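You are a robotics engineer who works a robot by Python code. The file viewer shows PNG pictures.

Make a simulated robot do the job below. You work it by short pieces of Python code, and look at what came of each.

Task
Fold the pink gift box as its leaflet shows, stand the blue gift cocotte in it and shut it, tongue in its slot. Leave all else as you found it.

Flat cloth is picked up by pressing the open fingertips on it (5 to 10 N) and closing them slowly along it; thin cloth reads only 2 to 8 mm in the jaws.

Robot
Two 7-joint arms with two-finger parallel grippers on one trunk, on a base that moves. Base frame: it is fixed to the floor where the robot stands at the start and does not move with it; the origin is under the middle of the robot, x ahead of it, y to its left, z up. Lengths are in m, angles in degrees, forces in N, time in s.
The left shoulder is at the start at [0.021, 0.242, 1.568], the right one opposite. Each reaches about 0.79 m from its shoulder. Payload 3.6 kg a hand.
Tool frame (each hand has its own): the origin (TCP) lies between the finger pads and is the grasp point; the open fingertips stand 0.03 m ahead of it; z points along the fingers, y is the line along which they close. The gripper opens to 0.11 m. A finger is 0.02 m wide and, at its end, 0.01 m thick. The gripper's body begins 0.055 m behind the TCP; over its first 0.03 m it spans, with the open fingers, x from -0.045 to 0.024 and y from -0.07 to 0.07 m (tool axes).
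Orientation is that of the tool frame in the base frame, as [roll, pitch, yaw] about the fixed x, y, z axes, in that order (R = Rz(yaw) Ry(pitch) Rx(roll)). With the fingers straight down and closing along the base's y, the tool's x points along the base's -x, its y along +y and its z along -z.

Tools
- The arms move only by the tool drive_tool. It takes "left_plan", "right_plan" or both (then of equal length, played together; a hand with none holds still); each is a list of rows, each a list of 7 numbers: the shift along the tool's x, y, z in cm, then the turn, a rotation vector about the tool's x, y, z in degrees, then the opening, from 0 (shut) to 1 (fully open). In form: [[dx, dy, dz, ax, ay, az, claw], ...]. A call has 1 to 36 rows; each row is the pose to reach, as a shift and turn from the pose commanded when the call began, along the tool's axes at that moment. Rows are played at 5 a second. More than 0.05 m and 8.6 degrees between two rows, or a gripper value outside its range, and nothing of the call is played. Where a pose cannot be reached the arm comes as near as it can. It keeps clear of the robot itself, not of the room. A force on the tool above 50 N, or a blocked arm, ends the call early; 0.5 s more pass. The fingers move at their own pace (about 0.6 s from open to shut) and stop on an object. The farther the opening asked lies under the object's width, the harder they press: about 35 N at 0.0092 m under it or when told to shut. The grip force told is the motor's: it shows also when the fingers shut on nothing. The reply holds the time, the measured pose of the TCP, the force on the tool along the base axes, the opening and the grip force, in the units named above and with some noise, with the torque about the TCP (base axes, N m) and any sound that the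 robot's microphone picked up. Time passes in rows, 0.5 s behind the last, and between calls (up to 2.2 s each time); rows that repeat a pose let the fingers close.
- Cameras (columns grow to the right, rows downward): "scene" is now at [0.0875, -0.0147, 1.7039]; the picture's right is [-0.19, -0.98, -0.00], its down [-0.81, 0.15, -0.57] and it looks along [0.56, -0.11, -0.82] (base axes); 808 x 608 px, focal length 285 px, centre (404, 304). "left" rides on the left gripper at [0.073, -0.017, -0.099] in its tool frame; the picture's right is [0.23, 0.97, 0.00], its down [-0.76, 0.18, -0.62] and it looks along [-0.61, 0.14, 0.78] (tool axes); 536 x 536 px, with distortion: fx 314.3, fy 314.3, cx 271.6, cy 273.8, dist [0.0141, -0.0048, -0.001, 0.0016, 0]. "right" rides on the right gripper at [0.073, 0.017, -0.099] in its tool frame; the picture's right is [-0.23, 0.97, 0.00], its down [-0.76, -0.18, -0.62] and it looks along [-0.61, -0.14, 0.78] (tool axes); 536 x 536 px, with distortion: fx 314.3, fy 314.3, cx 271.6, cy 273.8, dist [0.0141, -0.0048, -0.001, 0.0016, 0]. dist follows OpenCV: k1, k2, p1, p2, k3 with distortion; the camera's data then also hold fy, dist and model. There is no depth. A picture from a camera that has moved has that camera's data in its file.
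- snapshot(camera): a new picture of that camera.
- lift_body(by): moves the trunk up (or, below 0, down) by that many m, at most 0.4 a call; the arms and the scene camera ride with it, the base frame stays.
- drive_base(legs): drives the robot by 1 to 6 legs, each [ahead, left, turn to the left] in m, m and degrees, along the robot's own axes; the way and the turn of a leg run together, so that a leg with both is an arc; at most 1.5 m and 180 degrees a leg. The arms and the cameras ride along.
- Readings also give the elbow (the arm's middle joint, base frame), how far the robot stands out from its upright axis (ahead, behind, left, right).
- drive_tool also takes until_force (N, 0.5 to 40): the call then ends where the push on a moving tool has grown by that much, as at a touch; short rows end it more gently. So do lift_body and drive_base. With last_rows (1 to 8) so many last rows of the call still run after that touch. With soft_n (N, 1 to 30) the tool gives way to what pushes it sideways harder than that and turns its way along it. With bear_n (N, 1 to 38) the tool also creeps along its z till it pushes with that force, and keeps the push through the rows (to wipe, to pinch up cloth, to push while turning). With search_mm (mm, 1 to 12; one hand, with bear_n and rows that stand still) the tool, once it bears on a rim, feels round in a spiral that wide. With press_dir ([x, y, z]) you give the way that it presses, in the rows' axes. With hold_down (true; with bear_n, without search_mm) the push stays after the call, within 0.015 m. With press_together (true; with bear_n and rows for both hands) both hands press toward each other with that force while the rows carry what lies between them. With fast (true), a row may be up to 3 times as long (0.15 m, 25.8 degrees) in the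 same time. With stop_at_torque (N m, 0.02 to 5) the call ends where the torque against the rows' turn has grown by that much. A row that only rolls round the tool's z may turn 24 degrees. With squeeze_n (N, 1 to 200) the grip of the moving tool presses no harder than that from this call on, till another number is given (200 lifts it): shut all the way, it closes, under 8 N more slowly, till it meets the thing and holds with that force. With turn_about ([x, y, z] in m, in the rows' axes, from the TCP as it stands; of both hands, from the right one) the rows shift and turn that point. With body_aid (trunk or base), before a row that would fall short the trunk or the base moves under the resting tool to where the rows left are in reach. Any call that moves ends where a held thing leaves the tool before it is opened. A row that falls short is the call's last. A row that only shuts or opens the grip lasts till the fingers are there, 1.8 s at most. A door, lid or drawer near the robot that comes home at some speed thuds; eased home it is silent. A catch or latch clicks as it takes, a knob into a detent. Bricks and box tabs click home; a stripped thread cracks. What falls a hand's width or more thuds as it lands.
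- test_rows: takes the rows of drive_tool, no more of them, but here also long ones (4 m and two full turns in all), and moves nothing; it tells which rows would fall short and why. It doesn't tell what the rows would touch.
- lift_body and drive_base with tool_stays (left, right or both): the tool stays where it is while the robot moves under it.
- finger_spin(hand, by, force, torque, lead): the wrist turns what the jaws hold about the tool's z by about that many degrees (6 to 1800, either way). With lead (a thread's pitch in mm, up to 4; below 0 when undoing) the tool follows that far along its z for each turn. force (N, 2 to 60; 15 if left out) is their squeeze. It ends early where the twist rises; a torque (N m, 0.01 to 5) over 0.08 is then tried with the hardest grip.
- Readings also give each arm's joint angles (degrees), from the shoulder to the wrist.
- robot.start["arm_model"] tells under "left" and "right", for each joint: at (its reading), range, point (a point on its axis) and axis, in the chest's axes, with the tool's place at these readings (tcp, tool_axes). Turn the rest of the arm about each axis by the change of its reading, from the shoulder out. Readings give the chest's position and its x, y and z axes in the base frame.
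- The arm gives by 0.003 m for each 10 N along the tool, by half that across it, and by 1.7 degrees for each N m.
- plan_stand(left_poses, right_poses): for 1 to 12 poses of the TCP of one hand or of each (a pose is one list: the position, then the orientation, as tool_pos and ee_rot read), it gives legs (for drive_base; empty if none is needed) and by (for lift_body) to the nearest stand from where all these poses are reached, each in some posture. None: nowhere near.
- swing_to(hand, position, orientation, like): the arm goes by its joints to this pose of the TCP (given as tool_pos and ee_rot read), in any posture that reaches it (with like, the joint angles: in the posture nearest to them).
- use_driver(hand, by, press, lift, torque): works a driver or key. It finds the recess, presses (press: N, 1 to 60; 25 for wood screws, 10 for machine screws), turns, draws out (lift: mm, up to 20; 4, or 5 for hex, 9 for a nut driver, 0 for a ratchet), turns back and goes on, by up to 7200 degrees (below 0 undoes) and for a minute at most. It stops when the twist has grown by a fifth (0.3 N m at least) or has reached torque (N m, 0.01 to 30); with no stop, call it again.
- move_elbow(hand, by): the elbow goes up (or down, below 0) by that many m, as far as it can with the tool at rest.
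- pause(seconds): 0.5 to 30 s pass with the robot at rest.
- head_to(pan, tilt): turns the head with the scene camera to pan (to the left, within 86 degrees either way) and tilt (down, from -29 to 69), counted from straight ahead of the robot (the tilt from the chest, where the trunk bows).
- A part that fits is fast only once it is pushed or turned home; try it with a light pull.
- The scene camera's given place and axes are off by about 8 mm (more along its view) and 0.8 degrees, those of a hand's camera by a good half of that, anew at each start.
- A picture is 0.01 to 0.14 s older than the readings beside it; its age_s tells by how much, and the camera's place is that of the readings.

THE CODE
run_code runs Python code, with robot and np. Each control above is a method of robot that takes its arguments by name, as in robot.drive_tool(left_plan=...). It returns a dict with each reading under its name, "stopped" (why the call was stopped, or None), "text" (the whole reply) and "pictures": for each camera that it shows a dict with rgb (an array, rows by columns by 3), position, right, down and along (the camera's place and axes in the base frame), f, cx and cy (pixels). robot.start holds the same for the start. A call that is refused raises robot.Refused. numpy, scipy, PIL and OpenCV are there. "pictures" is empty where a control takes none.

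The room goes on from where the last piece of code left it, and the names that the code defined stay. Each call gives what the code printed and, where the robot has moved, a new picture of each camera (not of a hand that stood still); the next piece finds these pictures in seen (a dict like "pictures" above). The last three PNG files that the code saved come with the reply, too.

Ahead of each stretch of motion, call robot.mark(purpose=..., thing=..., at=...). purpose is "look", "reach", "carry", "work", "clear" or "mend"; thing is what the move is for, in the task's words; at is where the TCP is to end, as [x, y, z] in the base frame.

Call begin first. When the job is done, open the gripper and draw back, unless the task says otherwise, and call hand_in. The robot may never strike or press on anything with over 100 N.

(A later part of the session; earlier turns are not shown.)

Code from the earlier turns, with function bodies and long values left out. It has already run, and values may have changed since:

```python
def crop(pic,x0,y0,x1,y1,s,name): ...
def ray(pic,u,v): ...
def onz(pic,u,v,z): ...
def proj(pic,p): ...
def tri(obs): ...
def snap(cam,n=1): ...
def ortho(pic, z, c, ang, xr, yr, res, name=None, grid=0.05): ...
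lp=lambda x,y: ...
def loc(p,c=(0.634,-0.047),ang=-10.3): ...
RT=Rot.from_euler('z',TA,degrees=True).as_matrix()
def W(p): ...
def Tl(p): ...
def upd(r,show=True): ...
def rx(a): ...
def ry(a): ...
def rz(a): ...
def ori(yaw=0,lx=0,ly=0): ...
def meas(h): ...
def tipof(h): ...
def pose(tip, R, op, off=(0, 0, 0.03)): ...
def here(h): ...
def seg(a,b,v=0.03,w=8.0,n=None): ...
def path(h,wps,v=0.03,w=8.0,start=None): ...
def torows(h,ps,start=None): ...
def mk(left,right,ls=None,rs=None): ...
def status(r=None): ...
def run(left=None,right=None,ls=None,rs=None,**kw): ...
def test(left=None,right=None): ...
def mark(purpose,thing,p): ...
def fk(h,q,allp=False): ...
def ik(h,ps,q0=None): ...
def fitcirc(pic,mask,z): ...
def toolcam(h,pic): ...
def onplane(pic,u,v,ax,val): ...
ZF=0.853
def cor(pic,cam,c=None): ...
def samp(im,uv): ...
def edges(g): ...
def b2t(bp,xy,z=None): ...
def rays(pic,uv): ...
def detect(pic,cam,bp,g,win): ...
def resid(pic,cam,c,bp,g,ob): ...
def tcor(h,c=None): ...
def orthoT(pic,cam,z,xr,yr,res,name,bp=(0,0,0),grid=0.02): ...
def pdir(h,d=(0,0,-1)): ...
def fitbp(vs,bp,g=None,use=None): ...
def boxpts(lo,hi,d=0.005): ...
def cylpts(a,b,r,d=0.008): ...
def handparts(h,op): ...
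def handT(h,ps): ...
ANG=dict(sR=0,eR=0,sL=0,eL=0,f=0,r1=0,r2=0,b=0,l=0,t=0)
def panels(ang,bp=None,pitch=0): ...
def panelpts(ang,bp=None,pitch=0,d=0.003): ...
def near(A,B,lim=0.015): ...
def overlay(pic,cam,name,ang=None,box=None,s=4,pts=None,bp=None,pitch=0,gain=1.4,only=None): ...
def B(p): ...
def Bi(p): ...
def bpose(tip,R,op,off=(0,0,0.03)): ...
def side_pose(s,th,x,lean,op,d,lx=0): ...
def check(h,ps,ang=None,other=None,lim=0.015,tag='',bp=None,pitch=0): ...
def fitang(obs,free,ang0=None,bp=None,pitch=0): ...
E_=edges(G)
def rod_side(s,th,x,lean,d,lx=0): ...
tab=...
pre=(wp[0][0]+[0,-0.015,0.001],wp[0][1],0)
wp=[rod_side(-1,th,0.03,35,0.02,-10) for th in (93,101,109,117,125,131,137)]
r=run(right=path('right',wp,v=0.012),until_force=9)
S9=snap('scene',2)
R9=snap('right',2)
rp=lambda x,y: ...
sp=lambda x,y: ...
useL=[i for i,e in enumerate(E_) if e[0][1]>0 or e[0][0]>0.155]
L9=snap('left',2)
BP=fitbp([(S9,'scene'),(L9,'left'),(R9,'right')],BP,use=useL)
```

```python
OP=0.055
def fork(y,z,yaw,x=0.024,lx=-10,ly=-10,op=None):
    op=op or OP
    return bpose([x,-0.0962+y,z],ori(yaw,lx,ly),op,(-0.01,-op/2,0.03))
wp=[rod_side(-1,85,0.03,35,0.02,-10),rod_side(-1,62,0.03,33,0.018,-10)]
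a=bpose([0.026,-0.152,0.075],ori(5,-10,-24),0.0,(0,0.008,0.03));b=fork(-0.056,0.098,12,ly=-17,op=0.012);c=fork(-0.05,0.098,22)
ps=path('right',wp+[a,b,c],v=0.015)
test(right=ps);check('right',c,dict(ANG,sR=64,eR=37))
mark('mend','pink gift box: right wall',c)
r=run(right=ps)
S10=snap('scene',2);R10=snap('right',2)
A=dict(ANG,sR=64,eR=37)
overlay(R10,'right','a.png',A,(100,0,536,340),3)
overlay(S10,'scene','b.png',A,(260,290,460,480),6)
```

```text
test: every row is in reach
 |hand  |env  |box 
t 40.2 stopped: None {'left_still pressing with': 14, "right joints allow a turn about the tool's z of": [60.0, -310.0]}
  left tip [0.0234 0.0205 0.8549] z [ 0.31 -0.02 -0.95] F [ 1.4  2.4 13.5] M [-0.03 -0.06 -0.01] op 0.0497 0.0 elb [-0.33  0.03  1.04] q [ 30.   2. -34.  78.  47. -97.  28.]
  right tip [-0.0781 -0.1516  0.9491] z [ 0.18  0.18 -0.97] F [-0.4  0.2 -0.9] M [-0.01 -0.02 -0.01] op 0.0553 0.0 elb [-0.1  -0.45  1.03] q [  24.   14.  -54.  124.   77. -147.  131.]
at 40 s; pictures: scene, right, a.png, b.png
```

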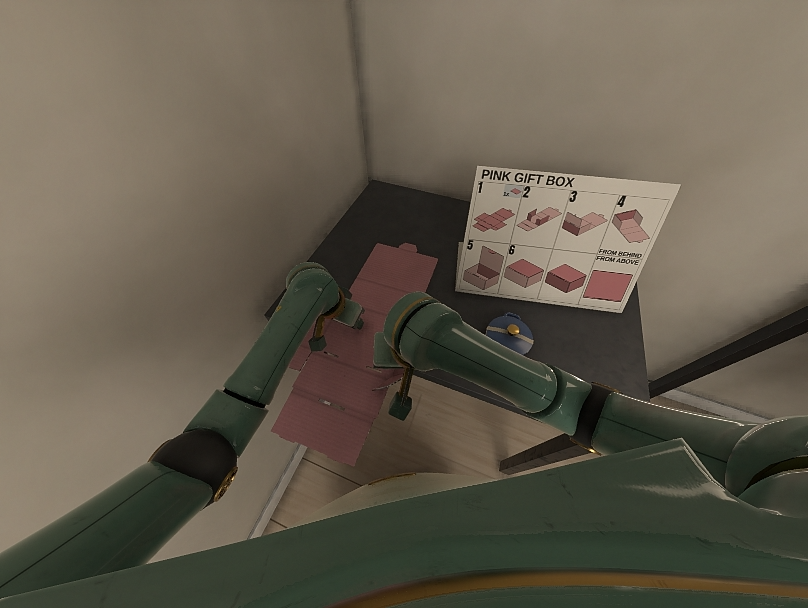

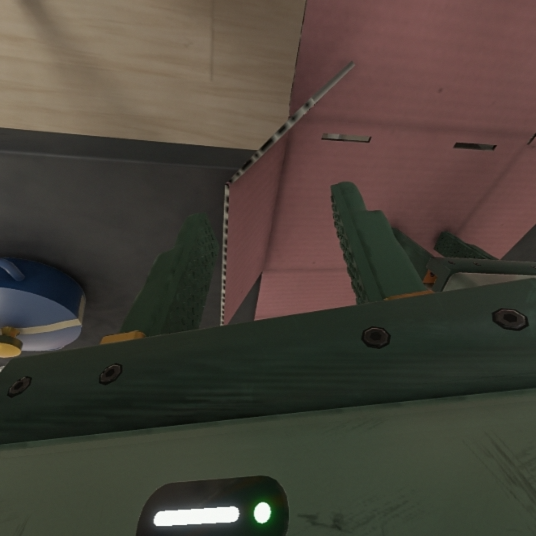

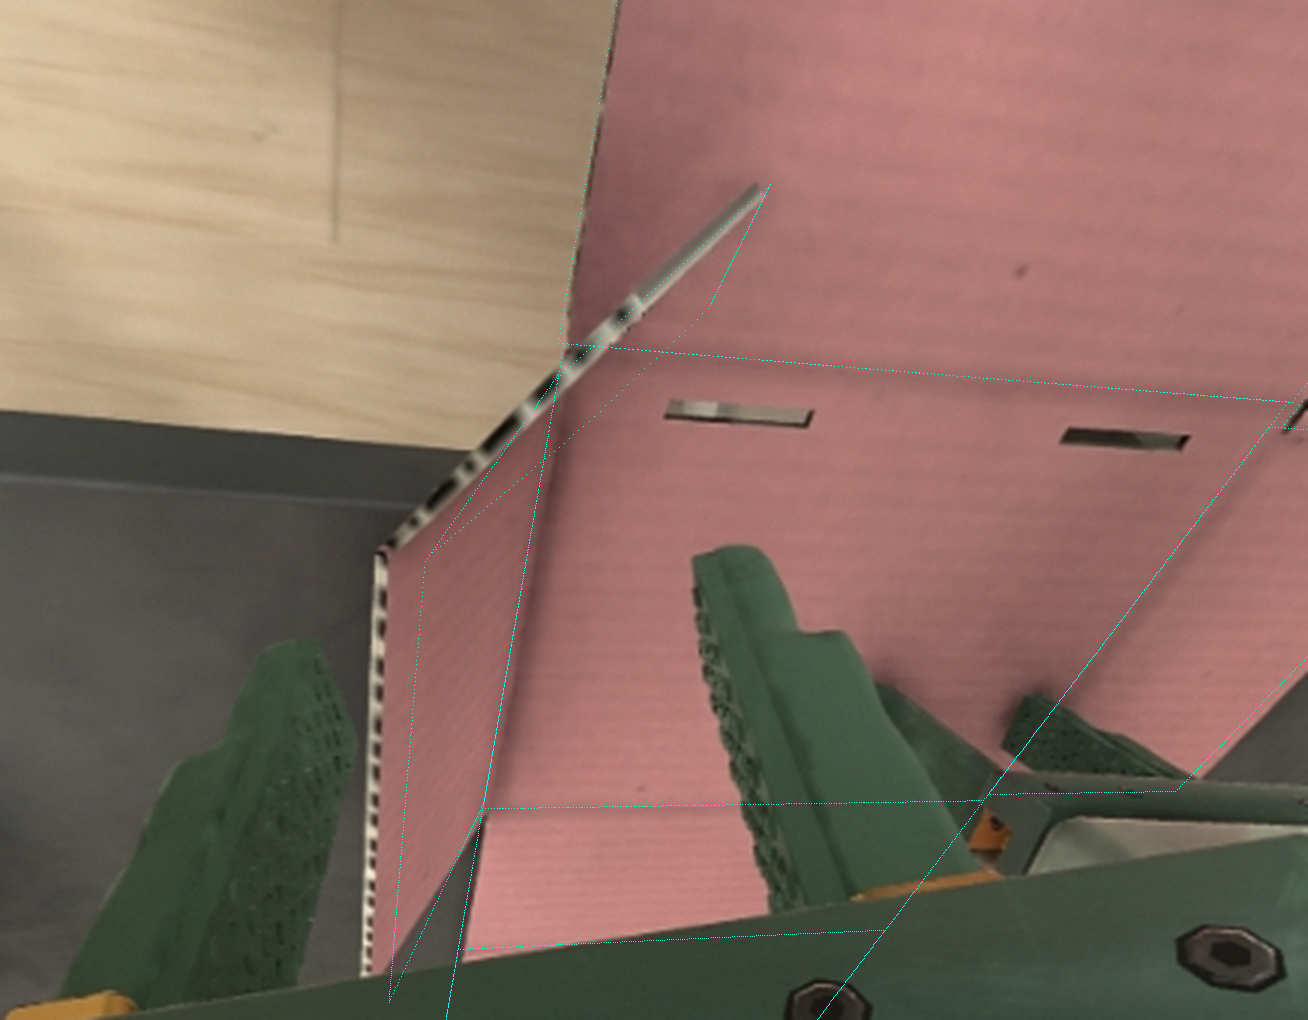

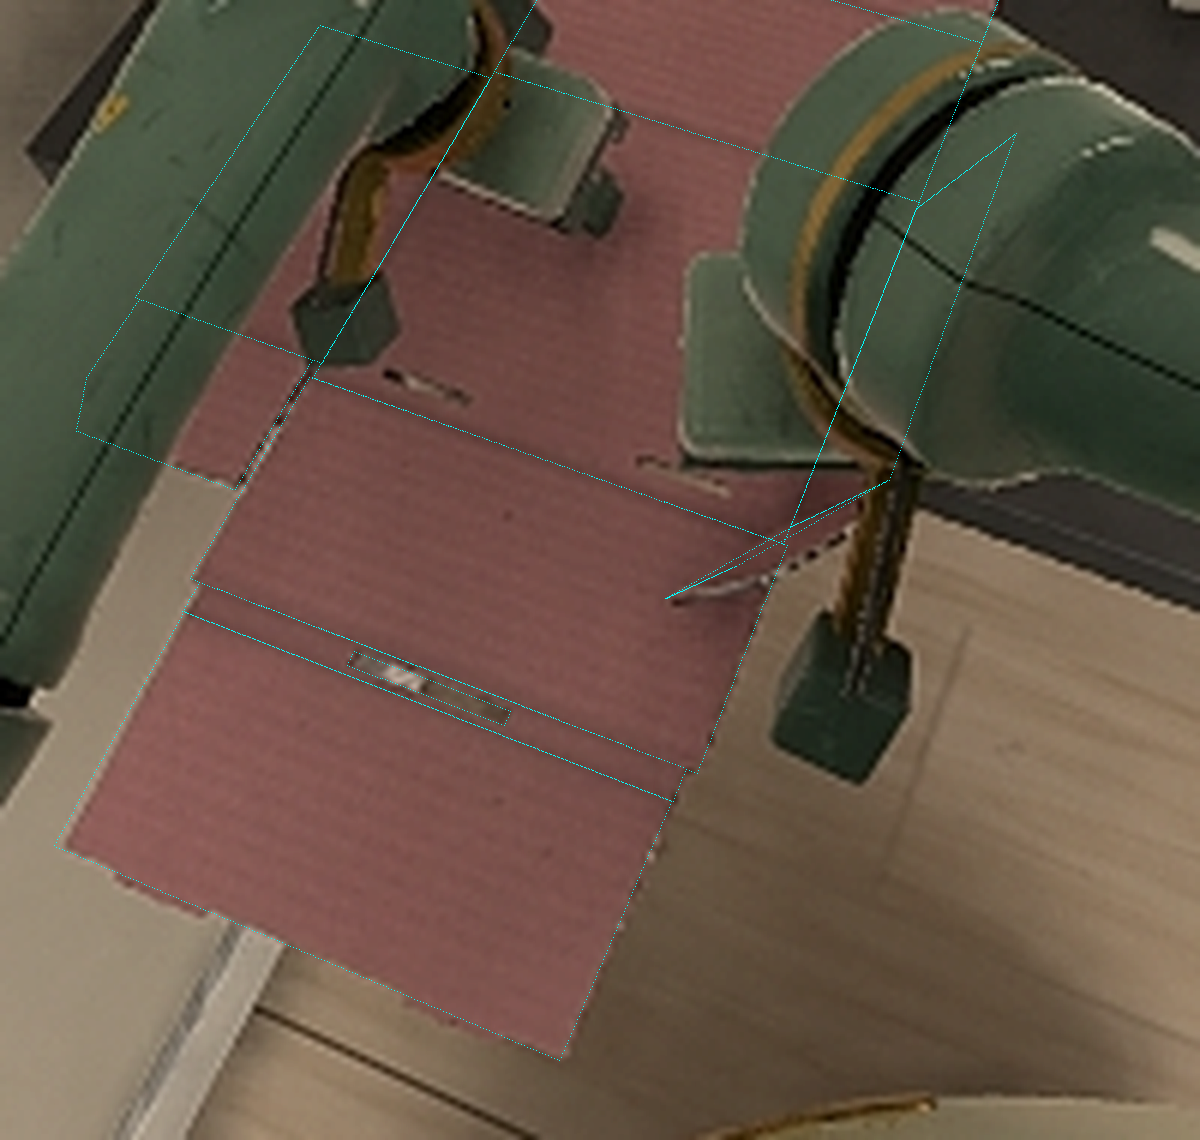

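```python
A=fitang([(R10,'right',rp(382,553),'sR',(0,-.083)),(R10,'right',rp(632,303),'eR',(-.0555,-.072)),(R10,'right',rp(762,189),'eR',(-.0555,-.004)),(S10,'scene',sp(672,602),'eR',(-.0555,-.004))],['sR','eR'],A)
from matplotlib.path import Path as MPath
```

```text
{'sR': 57.7, 'eR': 36.8} [-2.1 -2.7  4.7 -1.2  0.6 -0.4 -0.2 -0.6]
Traceback (most recent call last):
  File "code27", line 3, in <module>
    from matplotlib.path import Path as MPath
ModuleNotFoundError: No module named 'matplotlib'
at 40 s; pictures: none, as the robot has not moved
```

```python
ANG.update(sR=57.7,eR=37)
def gap(P,ang,n,sign,bp=None,pitch=0,far=0.05):
    R,p,poly=panels(ang,bp,pitch)[n];Q=(P-p)@R;e=np.roll(poly,-1,0)-poly
    cr=e[None,:,0]*(Q[:,None,1]-poly[None,:,1])-e[None,:,1]*(Q[:,None,0]-poly[None,:,0])
    m=((cr>=0).all(1)|(cr<=0).all(1))&(abs(Q[:,2])<far)
    if not m.any(): return None,None
    i=np.argmin(Q[m,2]*sign);return Q[m][i,2]*sign-0.0015,Q[m][i,:2]
def simfork(ps):
    H=handT('right',ps);th=57.7;c1=c2=None
    while True:
        g,c1=gap(H['f-'],dict(ANG,sR=th),'sR',-1)
        if g is None or g>0: break
        th+=0.5
    e=37
    while e>-30:
        g,c2=gap(H['f+'],dict(ANG,sR=th,eR=e),'eR',1)
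        if g is None or g>0: break
        e-=1
    R,p,_=panels(dict(ANG,sR=th,eR=e))['eR'];hc=(R@[-.0555,-.004,0.0015]+p)[2]-ZF
    return th,e,c1,c2,round(hc,4)
fk_tab=[(-0.052,0.080,22,-10),(-0.046,0.064,25,-10),(-0.031,0.056,33,-10),(-0.016,0.055,42,-10),(-0.002,0.055,51,-9),(0.011,0.053,56,-8),(0.022,0.049,56,-7),(0.031,0.044,55,-6),(0.038,0.039,53,-5)]
wp=[fork(y,z,yaw,ly=ly) for y,z,yaw,ly in fk_tab]
for w in wp:
    print(simfork(w),ik('right',w)[:3]);check('right',w)
test(right=path('right',wp,v=0.012))
```

```text
(57.7, 37, None, array([-0.0388, -0.0726]), np.float64(0.0204)) (array([  23.,   16.,  -55.,  123.,   71., -140.,  126.]), 0.0, array([-0.1 , -0.46,  1.03]))
 |hand  |env  |box 
(57.7, 37, array([ 0.0167, -0.0823]), array([-0.0372, -0.0563]), np.float64(0.0204)) (array([  24.,   17.,  -58.,  120.,   66., -133.,  120.]), 0.0, array([-0.09, -0.46,  1.04]))
 |hand  |env  |box 
(66.7, 37, array([ 0.0139, -0.0829]), array([-0.0386, -0.0477]), np.float64(0.0159)) (array([  26.,   16.,  -61.,  116.,   64., -129.,  112.]), 0.0, array([-0.09, -0.45,  1.04]))
 |hand  |env  |box 
(77.2, 31, array([ 0.0129, -0.0828]), array([-0.0457, -0.0744]), np.float64(0.009)) (array([  28.,   15.,  -63.,  114.,   65., -128.,  103.]), 0.0, array([-0.08, -0.44,  1.04]))
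 |hand  |env  |box 
(89.7, 17, array([ 0.0174, -0.055 ]), array([-0.0443, -0.0757]), np.float64(0.0026)) (array([  30.,   13.,  -65.,  112.,   66., -128.,   96.]), 0.0, array([-0.08, -0.43,  1.05]))
 |hand  |env  |box 
(103.7, 4, array([ 0.0174, -0.0541]), array([-0.0436, -0.0758]), np.float64(0.0011)) (array([  32.,   11.,  -66.,  108.,   67., -128.,   92.]), 0.0, array([-0.07, -0.41,  1.05]))
 |hand  |env  |box 
(116.2, -2, array([ 0.0174, -0.0537]), array([-0.0433, -0.0763]), np.float64(0.0023)) (array([  33.,    9.,  -66.,  105.,   67., -128.,   91.]), 0.0, array([-0.08, -0.4 ,  1.05]))
 |hand  |env  |box 
(127.2, -6, array([ 0.0174, -0.0538]), array([-0.0432, -0.0771]), np.float64(0.0043)) (array([  34.,    7.,  -67.,  101.,   66., -127.,   91.]), 0.0, array([-0.08, -0.39,  1.05]))
 |hand body/cam:28 |env  |box 
(136.2, -7, array([ 0.0174, -0.0544]), array([-0.0423, -0.0777]), np.float64(0.0051)) (array([  35.,    5.,  -67.,   98.,   66., -127.,   92.]), 0.0, array([-0.08, -0.38,  1.05]))
 |hand body/cam:17 |env  |box 
test: every row is in reach
at 40 s; pictures: scene
```

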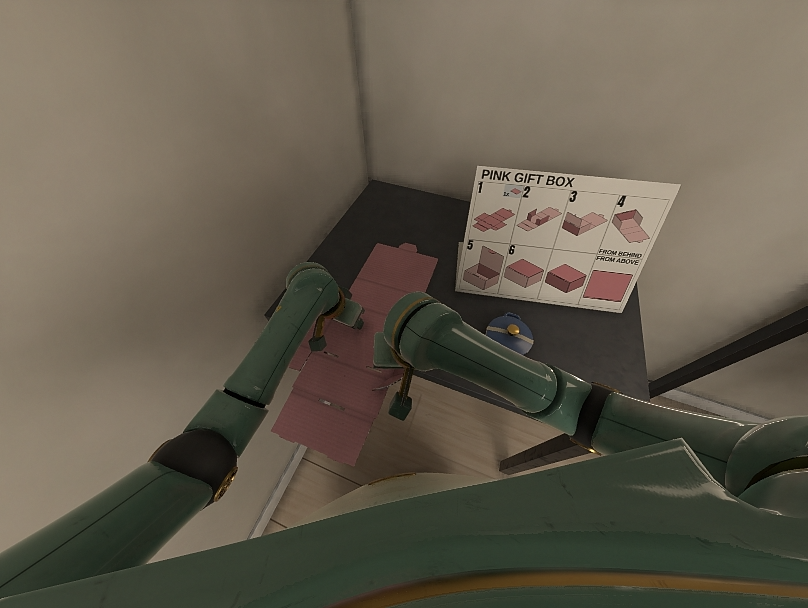

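```python
fk_tab=[(-0.054,0.080,22,-10),(-0.048,0.064,25,-10),(-0.031,0.056,33,-10),(-0.016,0.055,41,-10),(-0.002,0.055,49,-9),(0.011,0.053,53,-8),(0.022,0.049,51,-7),(0.031,0.044,48,-6),(0.038,0.039,46,-5)]
wp=[fork(y,z,yaw,ly=ly) for y,z,yaw,ly in fk_tab]
for w in wp[4:]: print(simfork(w))
check('right',wp[-1])
mark('work','pink gift box: right wall',wp[-1])
r=run(right=path('right',wp,v=0.012),until_force=9)
S11=snap('scene',1);R11=snap('right',1)
A=dict(ANG,sR=135,eR=5)
overlay(R11,'right','a.png',A,(100,0,536,340),3)
overlay(S11,'scene','b.png',A,(260,290,460,480),6)
```

```text
(89.7, 19, array([ 0.0174, -0.055 ]), array([-0.0443, -0.0761]), np.float64(0.0026))
(103.7, 7, array([ 0.0174, -0.0541]), array([-0.0432, -0.077 ]), np.float64(0.0004))
(116.2, 5, array([ 0.0174, -0.0537]), array([-0.0419, -0.0775]), np.float64(-0.0007))
(127.2, 6, array([ 0.0174, -0.0538]), array([-0.0402, -0.0777]), np.float64(-0.0027))
(136.2, 7, array([ 0.0174, -0.0544]), array([-0.0389, -0.0783]), np.float64(-0.0047))
 |hand body/cam:9 body/body:30 |env  |box 
t 45.5 stopped: None {'left_still pressing with': 14, "right joints allow a turn about the tool's z of": [80.0, -180.0]}
  left tip [0.0233 0.0205 0.8549] z [ 0.31 -0.02 -0.95] F [ 1.6  3.3 14.3] M [-0.03 -0.02 -0.04] op 0.0497 0.1 elb [-0.33  0.03  1.04] q [ 30.   2. -34.  78.  47. -97.  28.]
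  right tip [-0.0835 -0.0756  0.887 ] z [ 0.18  0.08 -0.98] F [ 0.8 -0.8  3.4] M [-0.07 -0.14 -0.05] op 0.0555 1.0 elb [-0.09 -0.38  1.05] q [  33.    4.  -65.   97.   64. -128.   98.]
at 46 s; pictures: scene, right, a.png, b.png
```

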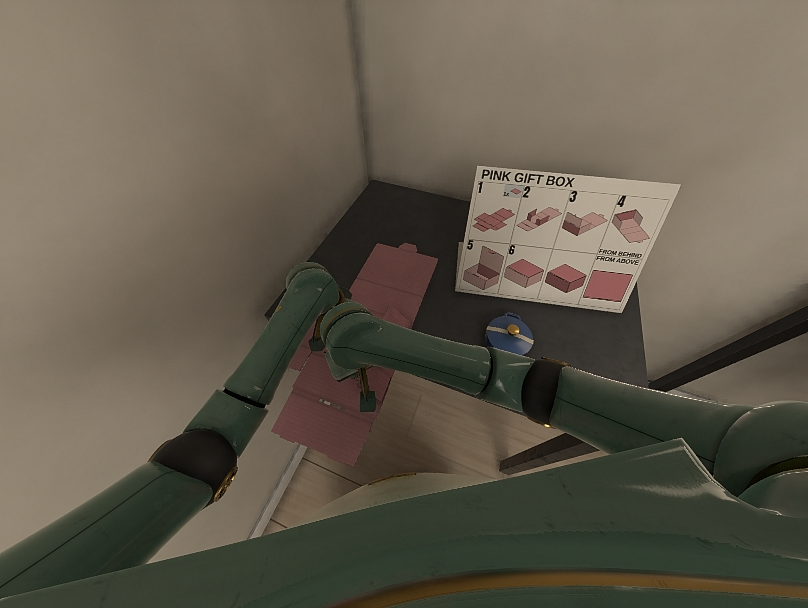

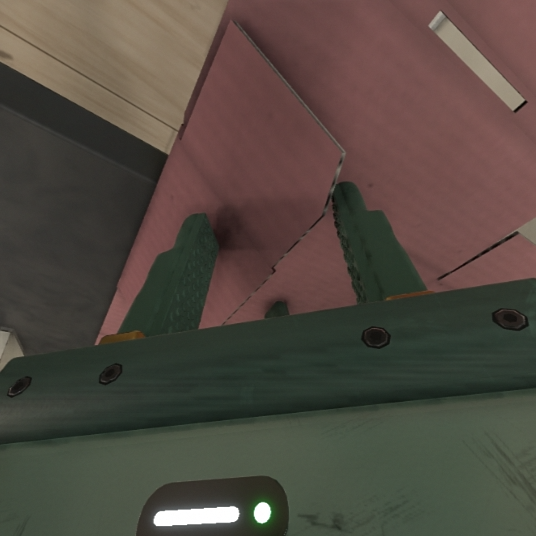

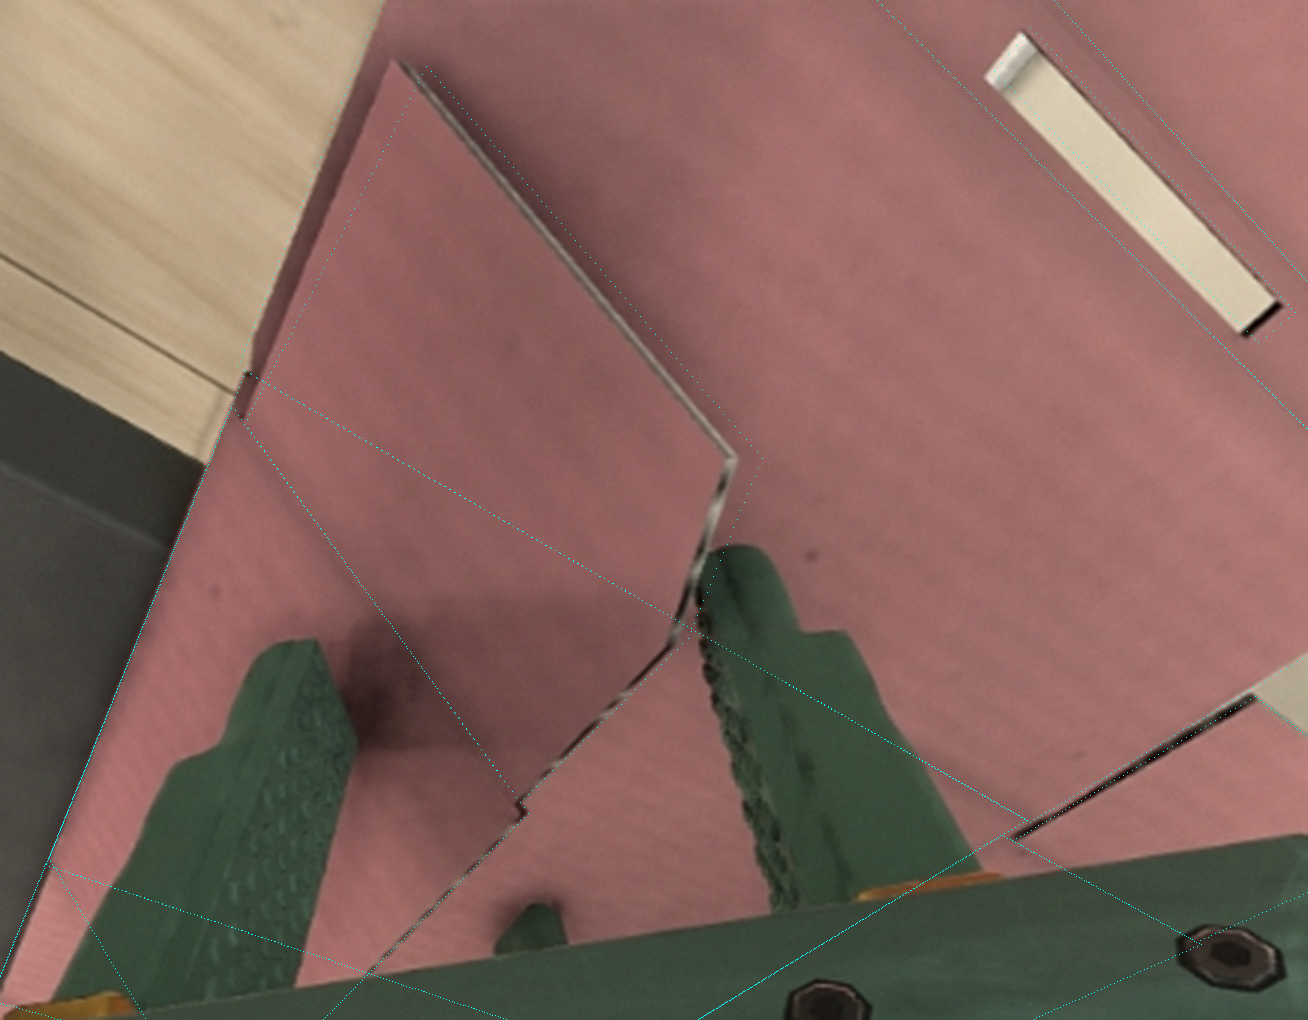

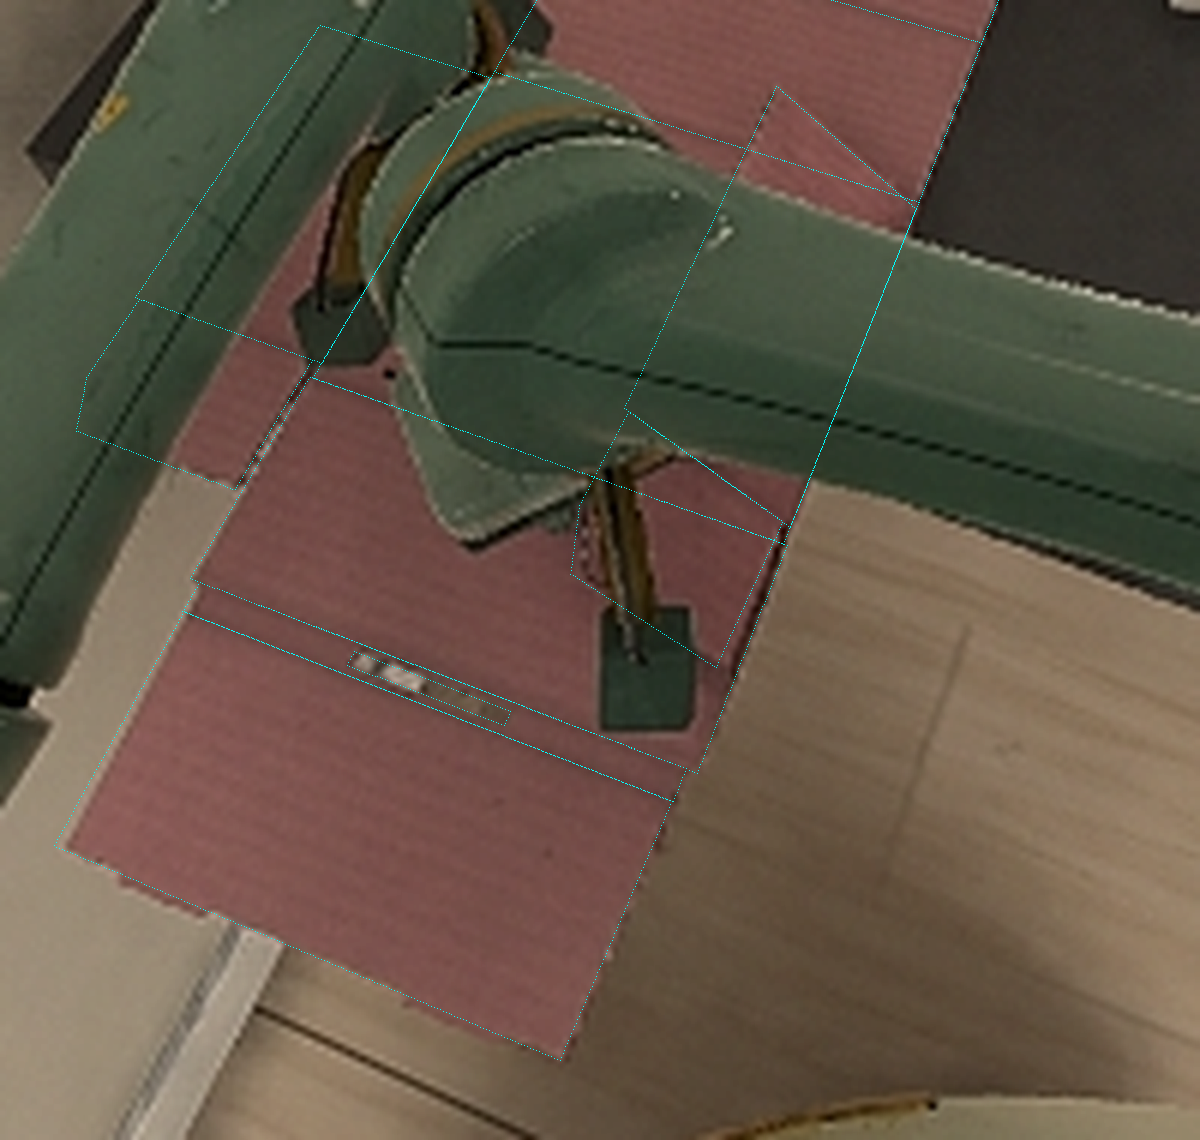

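```python
back=[wp[7],wp[6],fork(0.011,0.054,48,ly=-8),fork(-0.002,0.057,40,ly=-9),fork(-0.022,0.062,26)]
mark('clear','pink gift box: right wall',back[-1])
r=run(right=path('right',back,v=0.014))
S12=snap('scene',1);R12=snap('right',1)
A=dict(ANG,sR=88,eR=37)
overlay(R12,'right','a.png',A,(100,0,536,340),3)
```

```text
t 47.3 stopped: None {'left_still pressing with': 14, "right joints allow a turn about the tool's z of": [80.0, -310.0]}
  left tip [0.0232 0.0205 0.8549] z [ 0.31 -0.02 -0.95] F [ 1.8  1.9 14.8] M [-0.06  0.01 -0.04] op 0.0497 0.1 elb [-0.34  0.03  1.04] q [ 30.   2. -34.  78.  47. -97.  28.]
  right tip [-0.0789 -0.1272  0.9127] z [ 0.17  0.18 -0.97] F [ 0.2  1.  -1.1] M [-0.04  0.01 -0.01] op 0.0552 0.3 elb [-0.1  -0.44  1.04] q [  25.   13.  -58.  115.   65. -132.  117.]
at 47 s; pictures: scene, right, a.png
```

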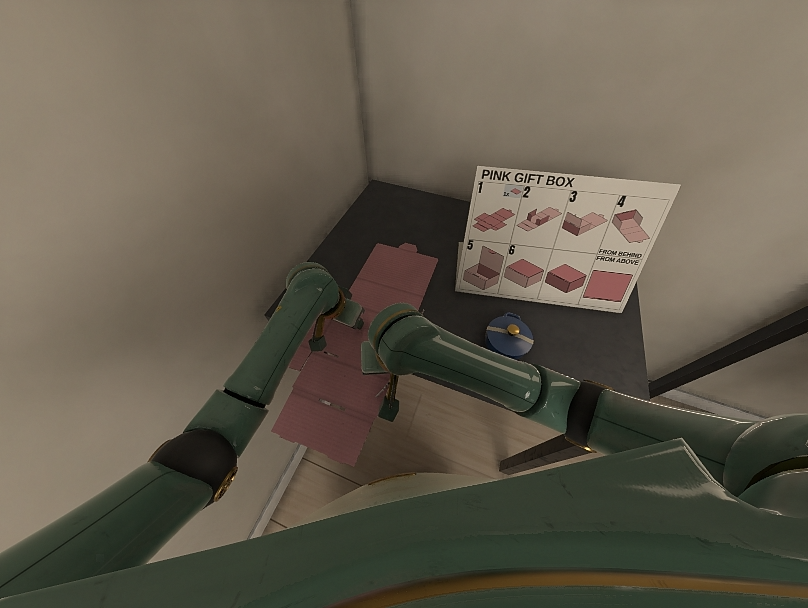

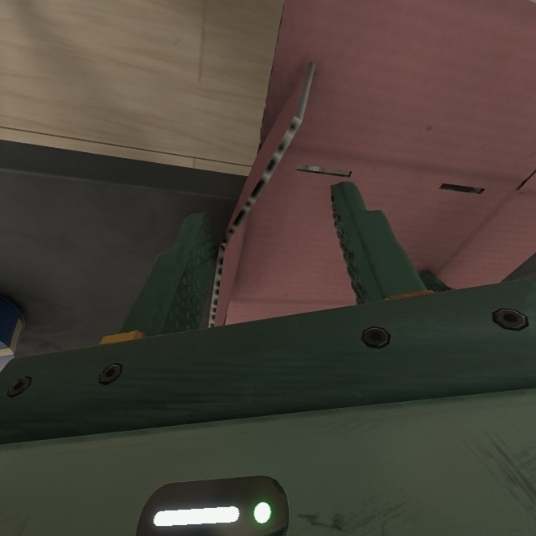

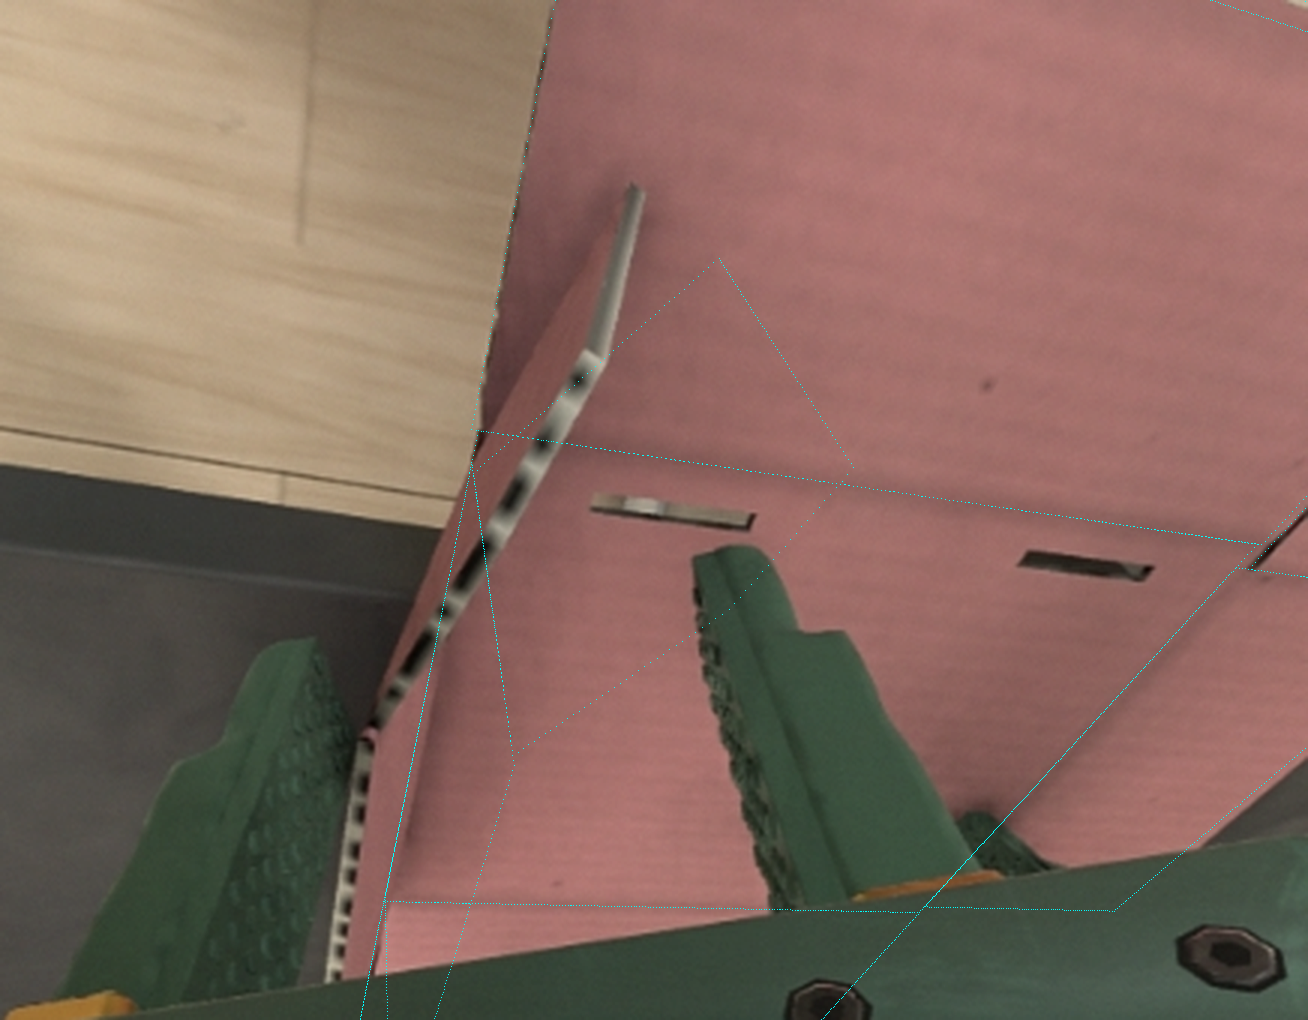

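```python
A=fitang([(R12,'right',rp(368,738),'sR',(0,-.083)),(R12,'right',rp(595,355),'eR',(-.0555,-.072)),(R12,'right',rp(636,187),'eR',(-.0555,-.004))],['sR','eR'],A)
print(simfork(here('right')))
R13=snap('right',1);crop(R13,180,200,260,335,8,'a.png')
OP=0.055
for y,z,yaw,ly in [(0.044,0.031,50,-8),(0.049,0.023,55,-10),(0.052,0.015,60,-12)]:
    w=fork(y,z,yaw,ly=ly);print(simfork(w),min(v[:,2].min() for v in handT('right',w).values()));check('right',w)
```

```text
{'sR': 73.4, 'eR': 17.6} [-1.4  0.4  1.2 -1.9  0.4 -1.4]
(73.2, 37, array([ 0.015 , -0.0824]), array([-0.0449, -0.0748]), np.float64(0.0123))
(146.7, -11, array([ 0.0174, -0.0538]), array([-0.0413, -0.0779]), np.float64(0.0083)) 0.8754518813283864
 |hand body/cam:10 body/body:29 |env  |box 
(156.7, -28, array([ 0.0174, -0.0541]), array([-0.049 , -0.0743]), np.float64(0.0228)) 0.8671024720560712
 |hand body/cam:11 body/body:29 |env  |box 
(167.2, -30, array([ 0.0076, -0.0367]), array([-0.0547, -0.0721]), np.float64(0.0252)) 0.8584392632835727
 |hand body/cam:16 |env f-/table:18 |box
at 47 s; pictures: a.png
```

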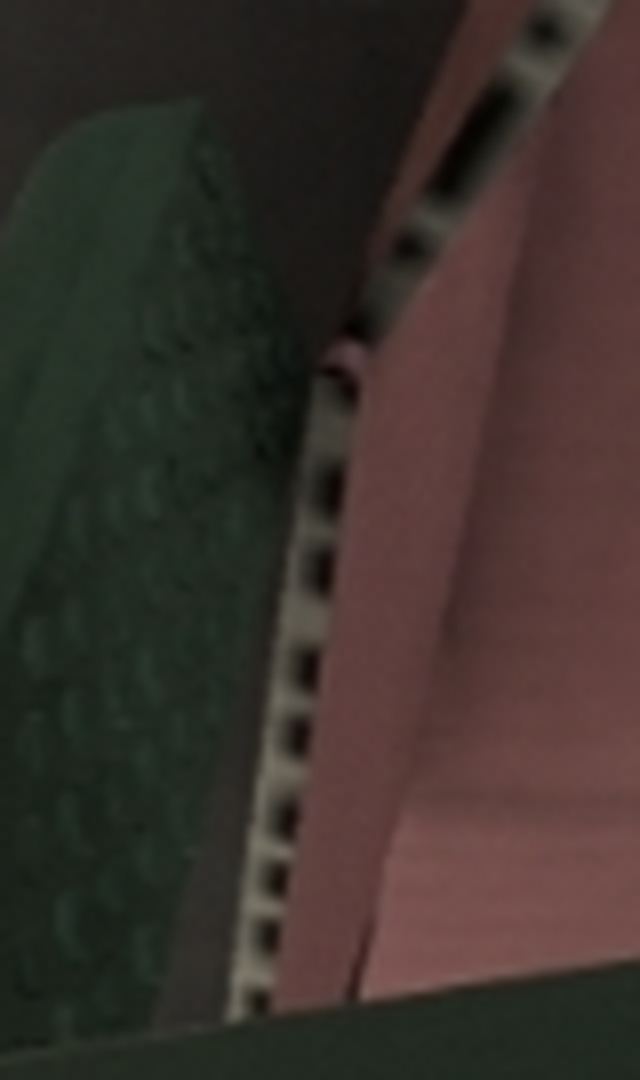

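```python
deep=[fork(0.044,0.032,42,ly=-11),fork(0.050,0.023,37,ly=-17),fork(0.053,0.014,33,ly=-23)]
ret=[fork(0.047,0.030,30,ly=-22),fork(0.034,0.046,27,ly=-20),fork(0.014,0.057,24,ly=-17),fork(-0.010,0.062,22,ly=-14),fork(-0.034,0.066,20,ly=-12)]
for w in deep+ret: print(simfork(w),min(v[:,2].min() for v in handT('right',w).values()));check('right',w)
go=[fork(-0.012,0.056,40),wp[4],wp[5],wp[6],wp[7],fork(0.038,0.039,45,ly=-7)]+deep
mark('work','pink gift box: right wall',go[-1])
r=run(right=path('right',go,v=0.012),until_force=12)
S13=snap('scene',1);R13=snap('right',1)
overlay(R13,'right','a.png',dict(ANG,sR=168,eR=0),(100,0,536,340),3)
if not r['stopped']:
    mark('clear','pink gift box: right wall',ret[-1])
    r=run(right=path('right',ret,v=0.014))
    R14=snap('right',1);overlay(R14,'right','b.png',dict(ANG,sR=88,eR=17),(100,0,536,340),3)
```

```text
(145.7, 11, array([ 0.0174, -0.0544]), array([-0.0362, -0.08  ]), np.float64(-0.0092)) 0.8781633191568731
 |hand body/cam:7 body/body:30 |env  |box 
(159.2, 37, array([ 0.0017, -0.0427]), None, np.float64(-0.0324)) 0.8671264427507267
 |hand body/cam:9 body/body:29 |env  |box 
(175.2, 37, array([ 0.0057, -0.0371]), None, np.float64(-0.0356)) 0.8563969857142848
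 |hand body/cam:16 |env f-/table:17 |box 
(151.2, 37, array([ 0.0003, -0.0454]), None, np.float64(-0.0299)) 0.8727700142812281
 |hand body/cam:24 body/wrist:27 |env  |box 
(128.2, 37, array([ 0.0174, -0.0572]), None, np.float64(-0.0198)) 0.889410749264557
 |hand body/wrist:25 |env  |box 
(105.7, 37, array([ 0.0174, -0.0587]), array([-0.0398, -0.0788]), np.float64(-0.007)) 0.901291589262116
 |hand  |env  |box 
(82.7, 37, array([ 0.0174, -0.0628]), array([-0.0433, -0.0767]), np.float64(0.0069)) 0.9071123663219721
 |hand  |env  |box 
(65.7, 37, array([ 0.016 , -0.0818]), array([-0.0389, -0.0582]), np.float64(0.0164)) 0.9116500800338975
 |hand  |env  |box 
t 51.4 stopped: stopped in row 13 (right hand): the force on the tool changed by as much as was asked; the commanded pose now lies on the row's line, as far along as the tool got {'left_still pressing with': 14, "right joints allow a turn about the tool's z of": [80.0, -190.0], 'stopped in row 13 (right hand)': "the force on the tool changed by as much as was asked; the commanded pose now lies on the row's line, as far along as the tool got"}
  left tip [0.0232 0.0206 0.8549] z [ 0.31 -0.02 -0.95] F [ 1.8  1.9 14. ] M [-0.05 -0.04 -0.05] op 0.0497 0.0 elb [-0.34  0.03  1.04] q [ 30.   2. -34.  78.  47. -97.  28.]
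  right tip [-0.0816 -0.0643  0.8815] z [ 0.2   0.24 -0.95] F [ 0.3 -2.4  2.2] M [-0.13 -0.09 -0.06] op 0.0556 1.1 elb [-0.09 -0.4   1.04] q [  30.    8.  -65.  101.   52. -113.   98.]
at 51 s; pictures: scene, right, a.png
```

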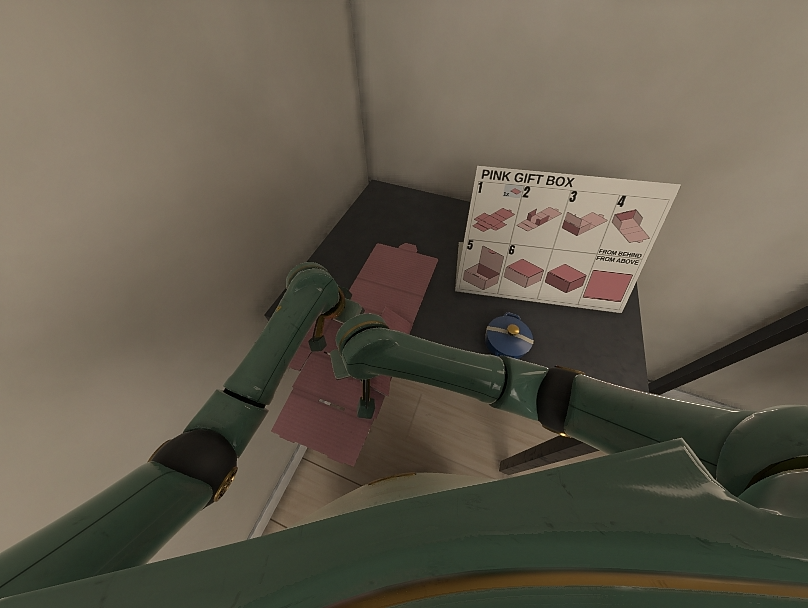

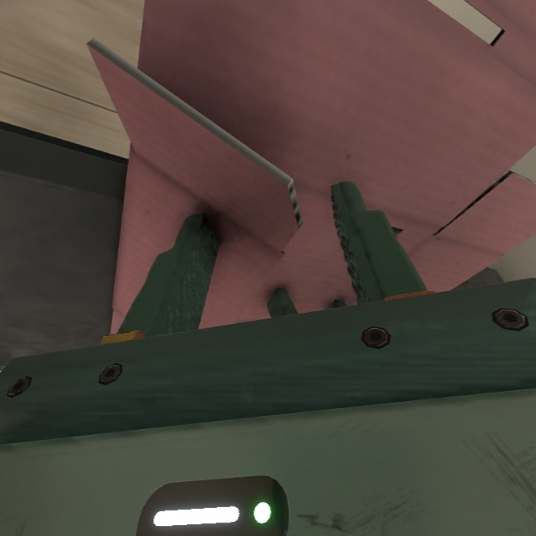

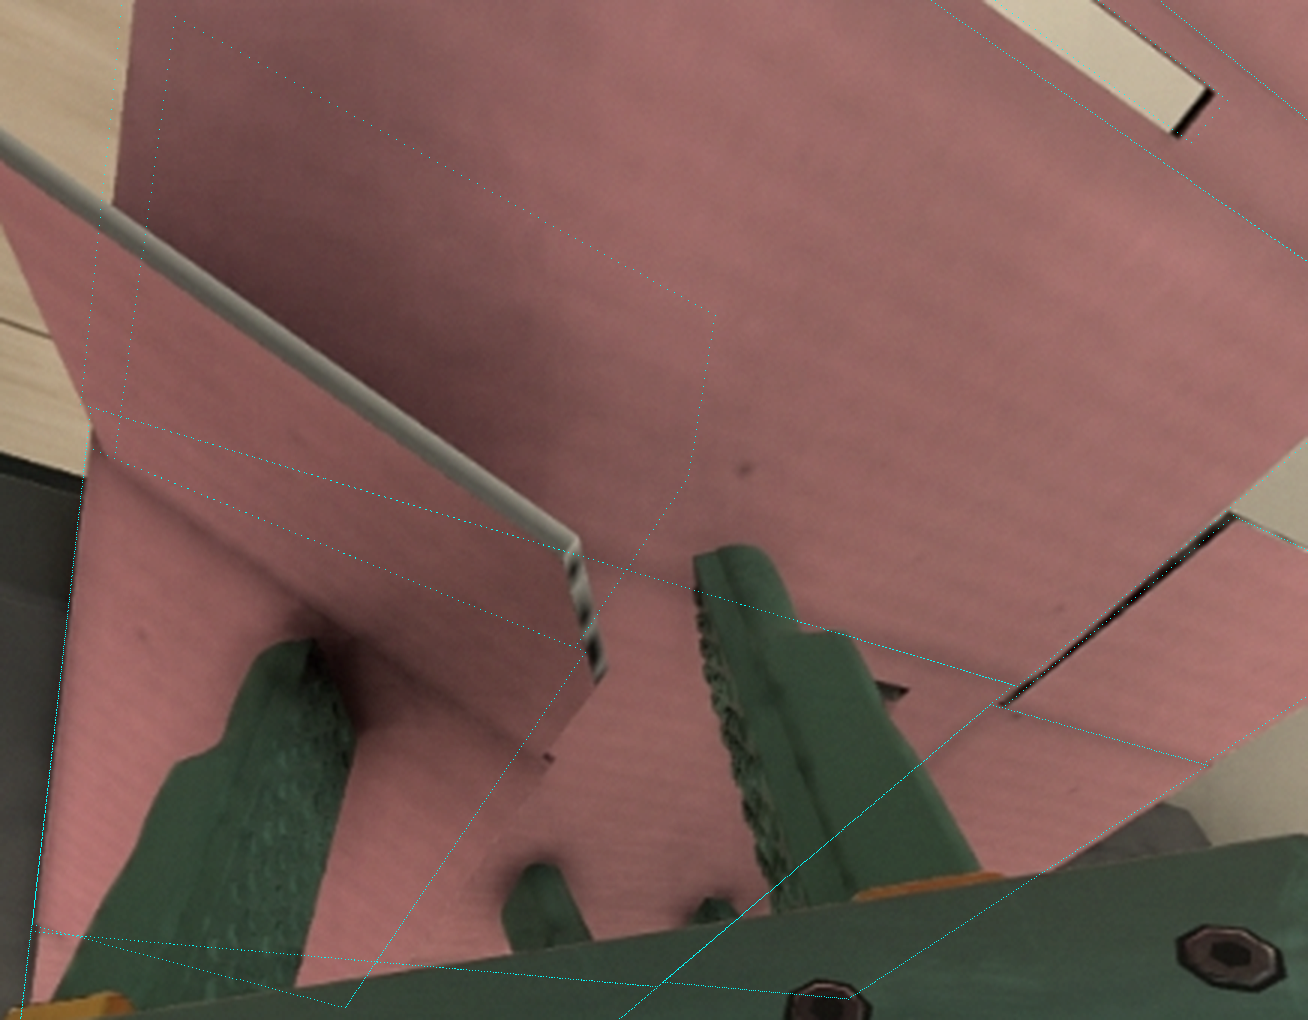

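```python
A=fitang([(R13,'right',rp(550,760),'sR',(0,-.083)),(R13,'right',rp(572,543),'eR',(-.0555,-.072)),(R13,'right',rp(598,682),'eR',(-.0355,-.081)),(R13,'right',(90,41),'eR',(-.0555,-.004))],['sR','eR'],dict(ANG,sR=150,eR=-30))
R14=snap('right',1);L14=snap('left',1);S14=snap('scene',1)
overlay(R14,'right','a.png',A,(50,0,536,340),3)
overlay(L14,'left','b.png',A,(0,0,536,380),2)
overlay(S14,'scene','c.png',A,(260,290,460,480),6)
print(r['text'])
```

```text
{'sR': 146.9, 'eR': -30.4} [ 0.3  2.2  1.5  3.3  0.9 -0.7 -4.4 -1.7]
time: 51.4
left_tool_pos: [0.6515, -0.0286, 0.8834]
left_ee_rot: [179.8, 18.1, 164.9]
left_ft_force: [2.1, 1.6, 14.0]
left_still pressing with: 14
left_moment: [-0.06, -0.03, -0.05]
left_opening: 0.0497
left_finger_force: 0.0
left_joint angles: [29.8, 2.5, -34.0, 78.1, 46.7, -97.2, 27.5]
left_elbow: [0.3092, 0.0455, 1.044]
right_tool_pos: [0.535, -0.1017, 0.91]
right_ee_rot: [175.6, 17.8, -154.2]
right_ft_force: [-0.1, -2.4, 2.2]
right_moment: [-0.14, -0.07, -0.06]
right_opening: 0.0556
right_finger_force: 1.1
right_joint angles: [30.5, 7.5, -65.1, 100.7, 51.8, -113.0, 98.2]
right_elbow: [0.4714, -0.4234, 1.0434]
right joints allow a turn about the tool's z of: [80.0, -190.0]
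trunk travel left (down, up): [-0.43, 0.333]
robot x, y, heading: [0.2033, -0.2493, 20.4]
stands out: [0.533, 0.316, 0.307, 0.319]
chest position: [0.2223, -0.2424, 1.3168]
chest axes: [[0.9384, 0.3412, -0.0557], [-0.3417, 0.9398, 0.0004], [0.0525, 0.0187, 0.9984]]
head pan, tilt: [-10.8, 55.5]
stopped in row 13 (right hand): the force on the tool changed by as much as was asked; the commanded pose now lies on the row's line, as far along as the tool got
at 51 s; pictures: a.png, b.png, c.png
```

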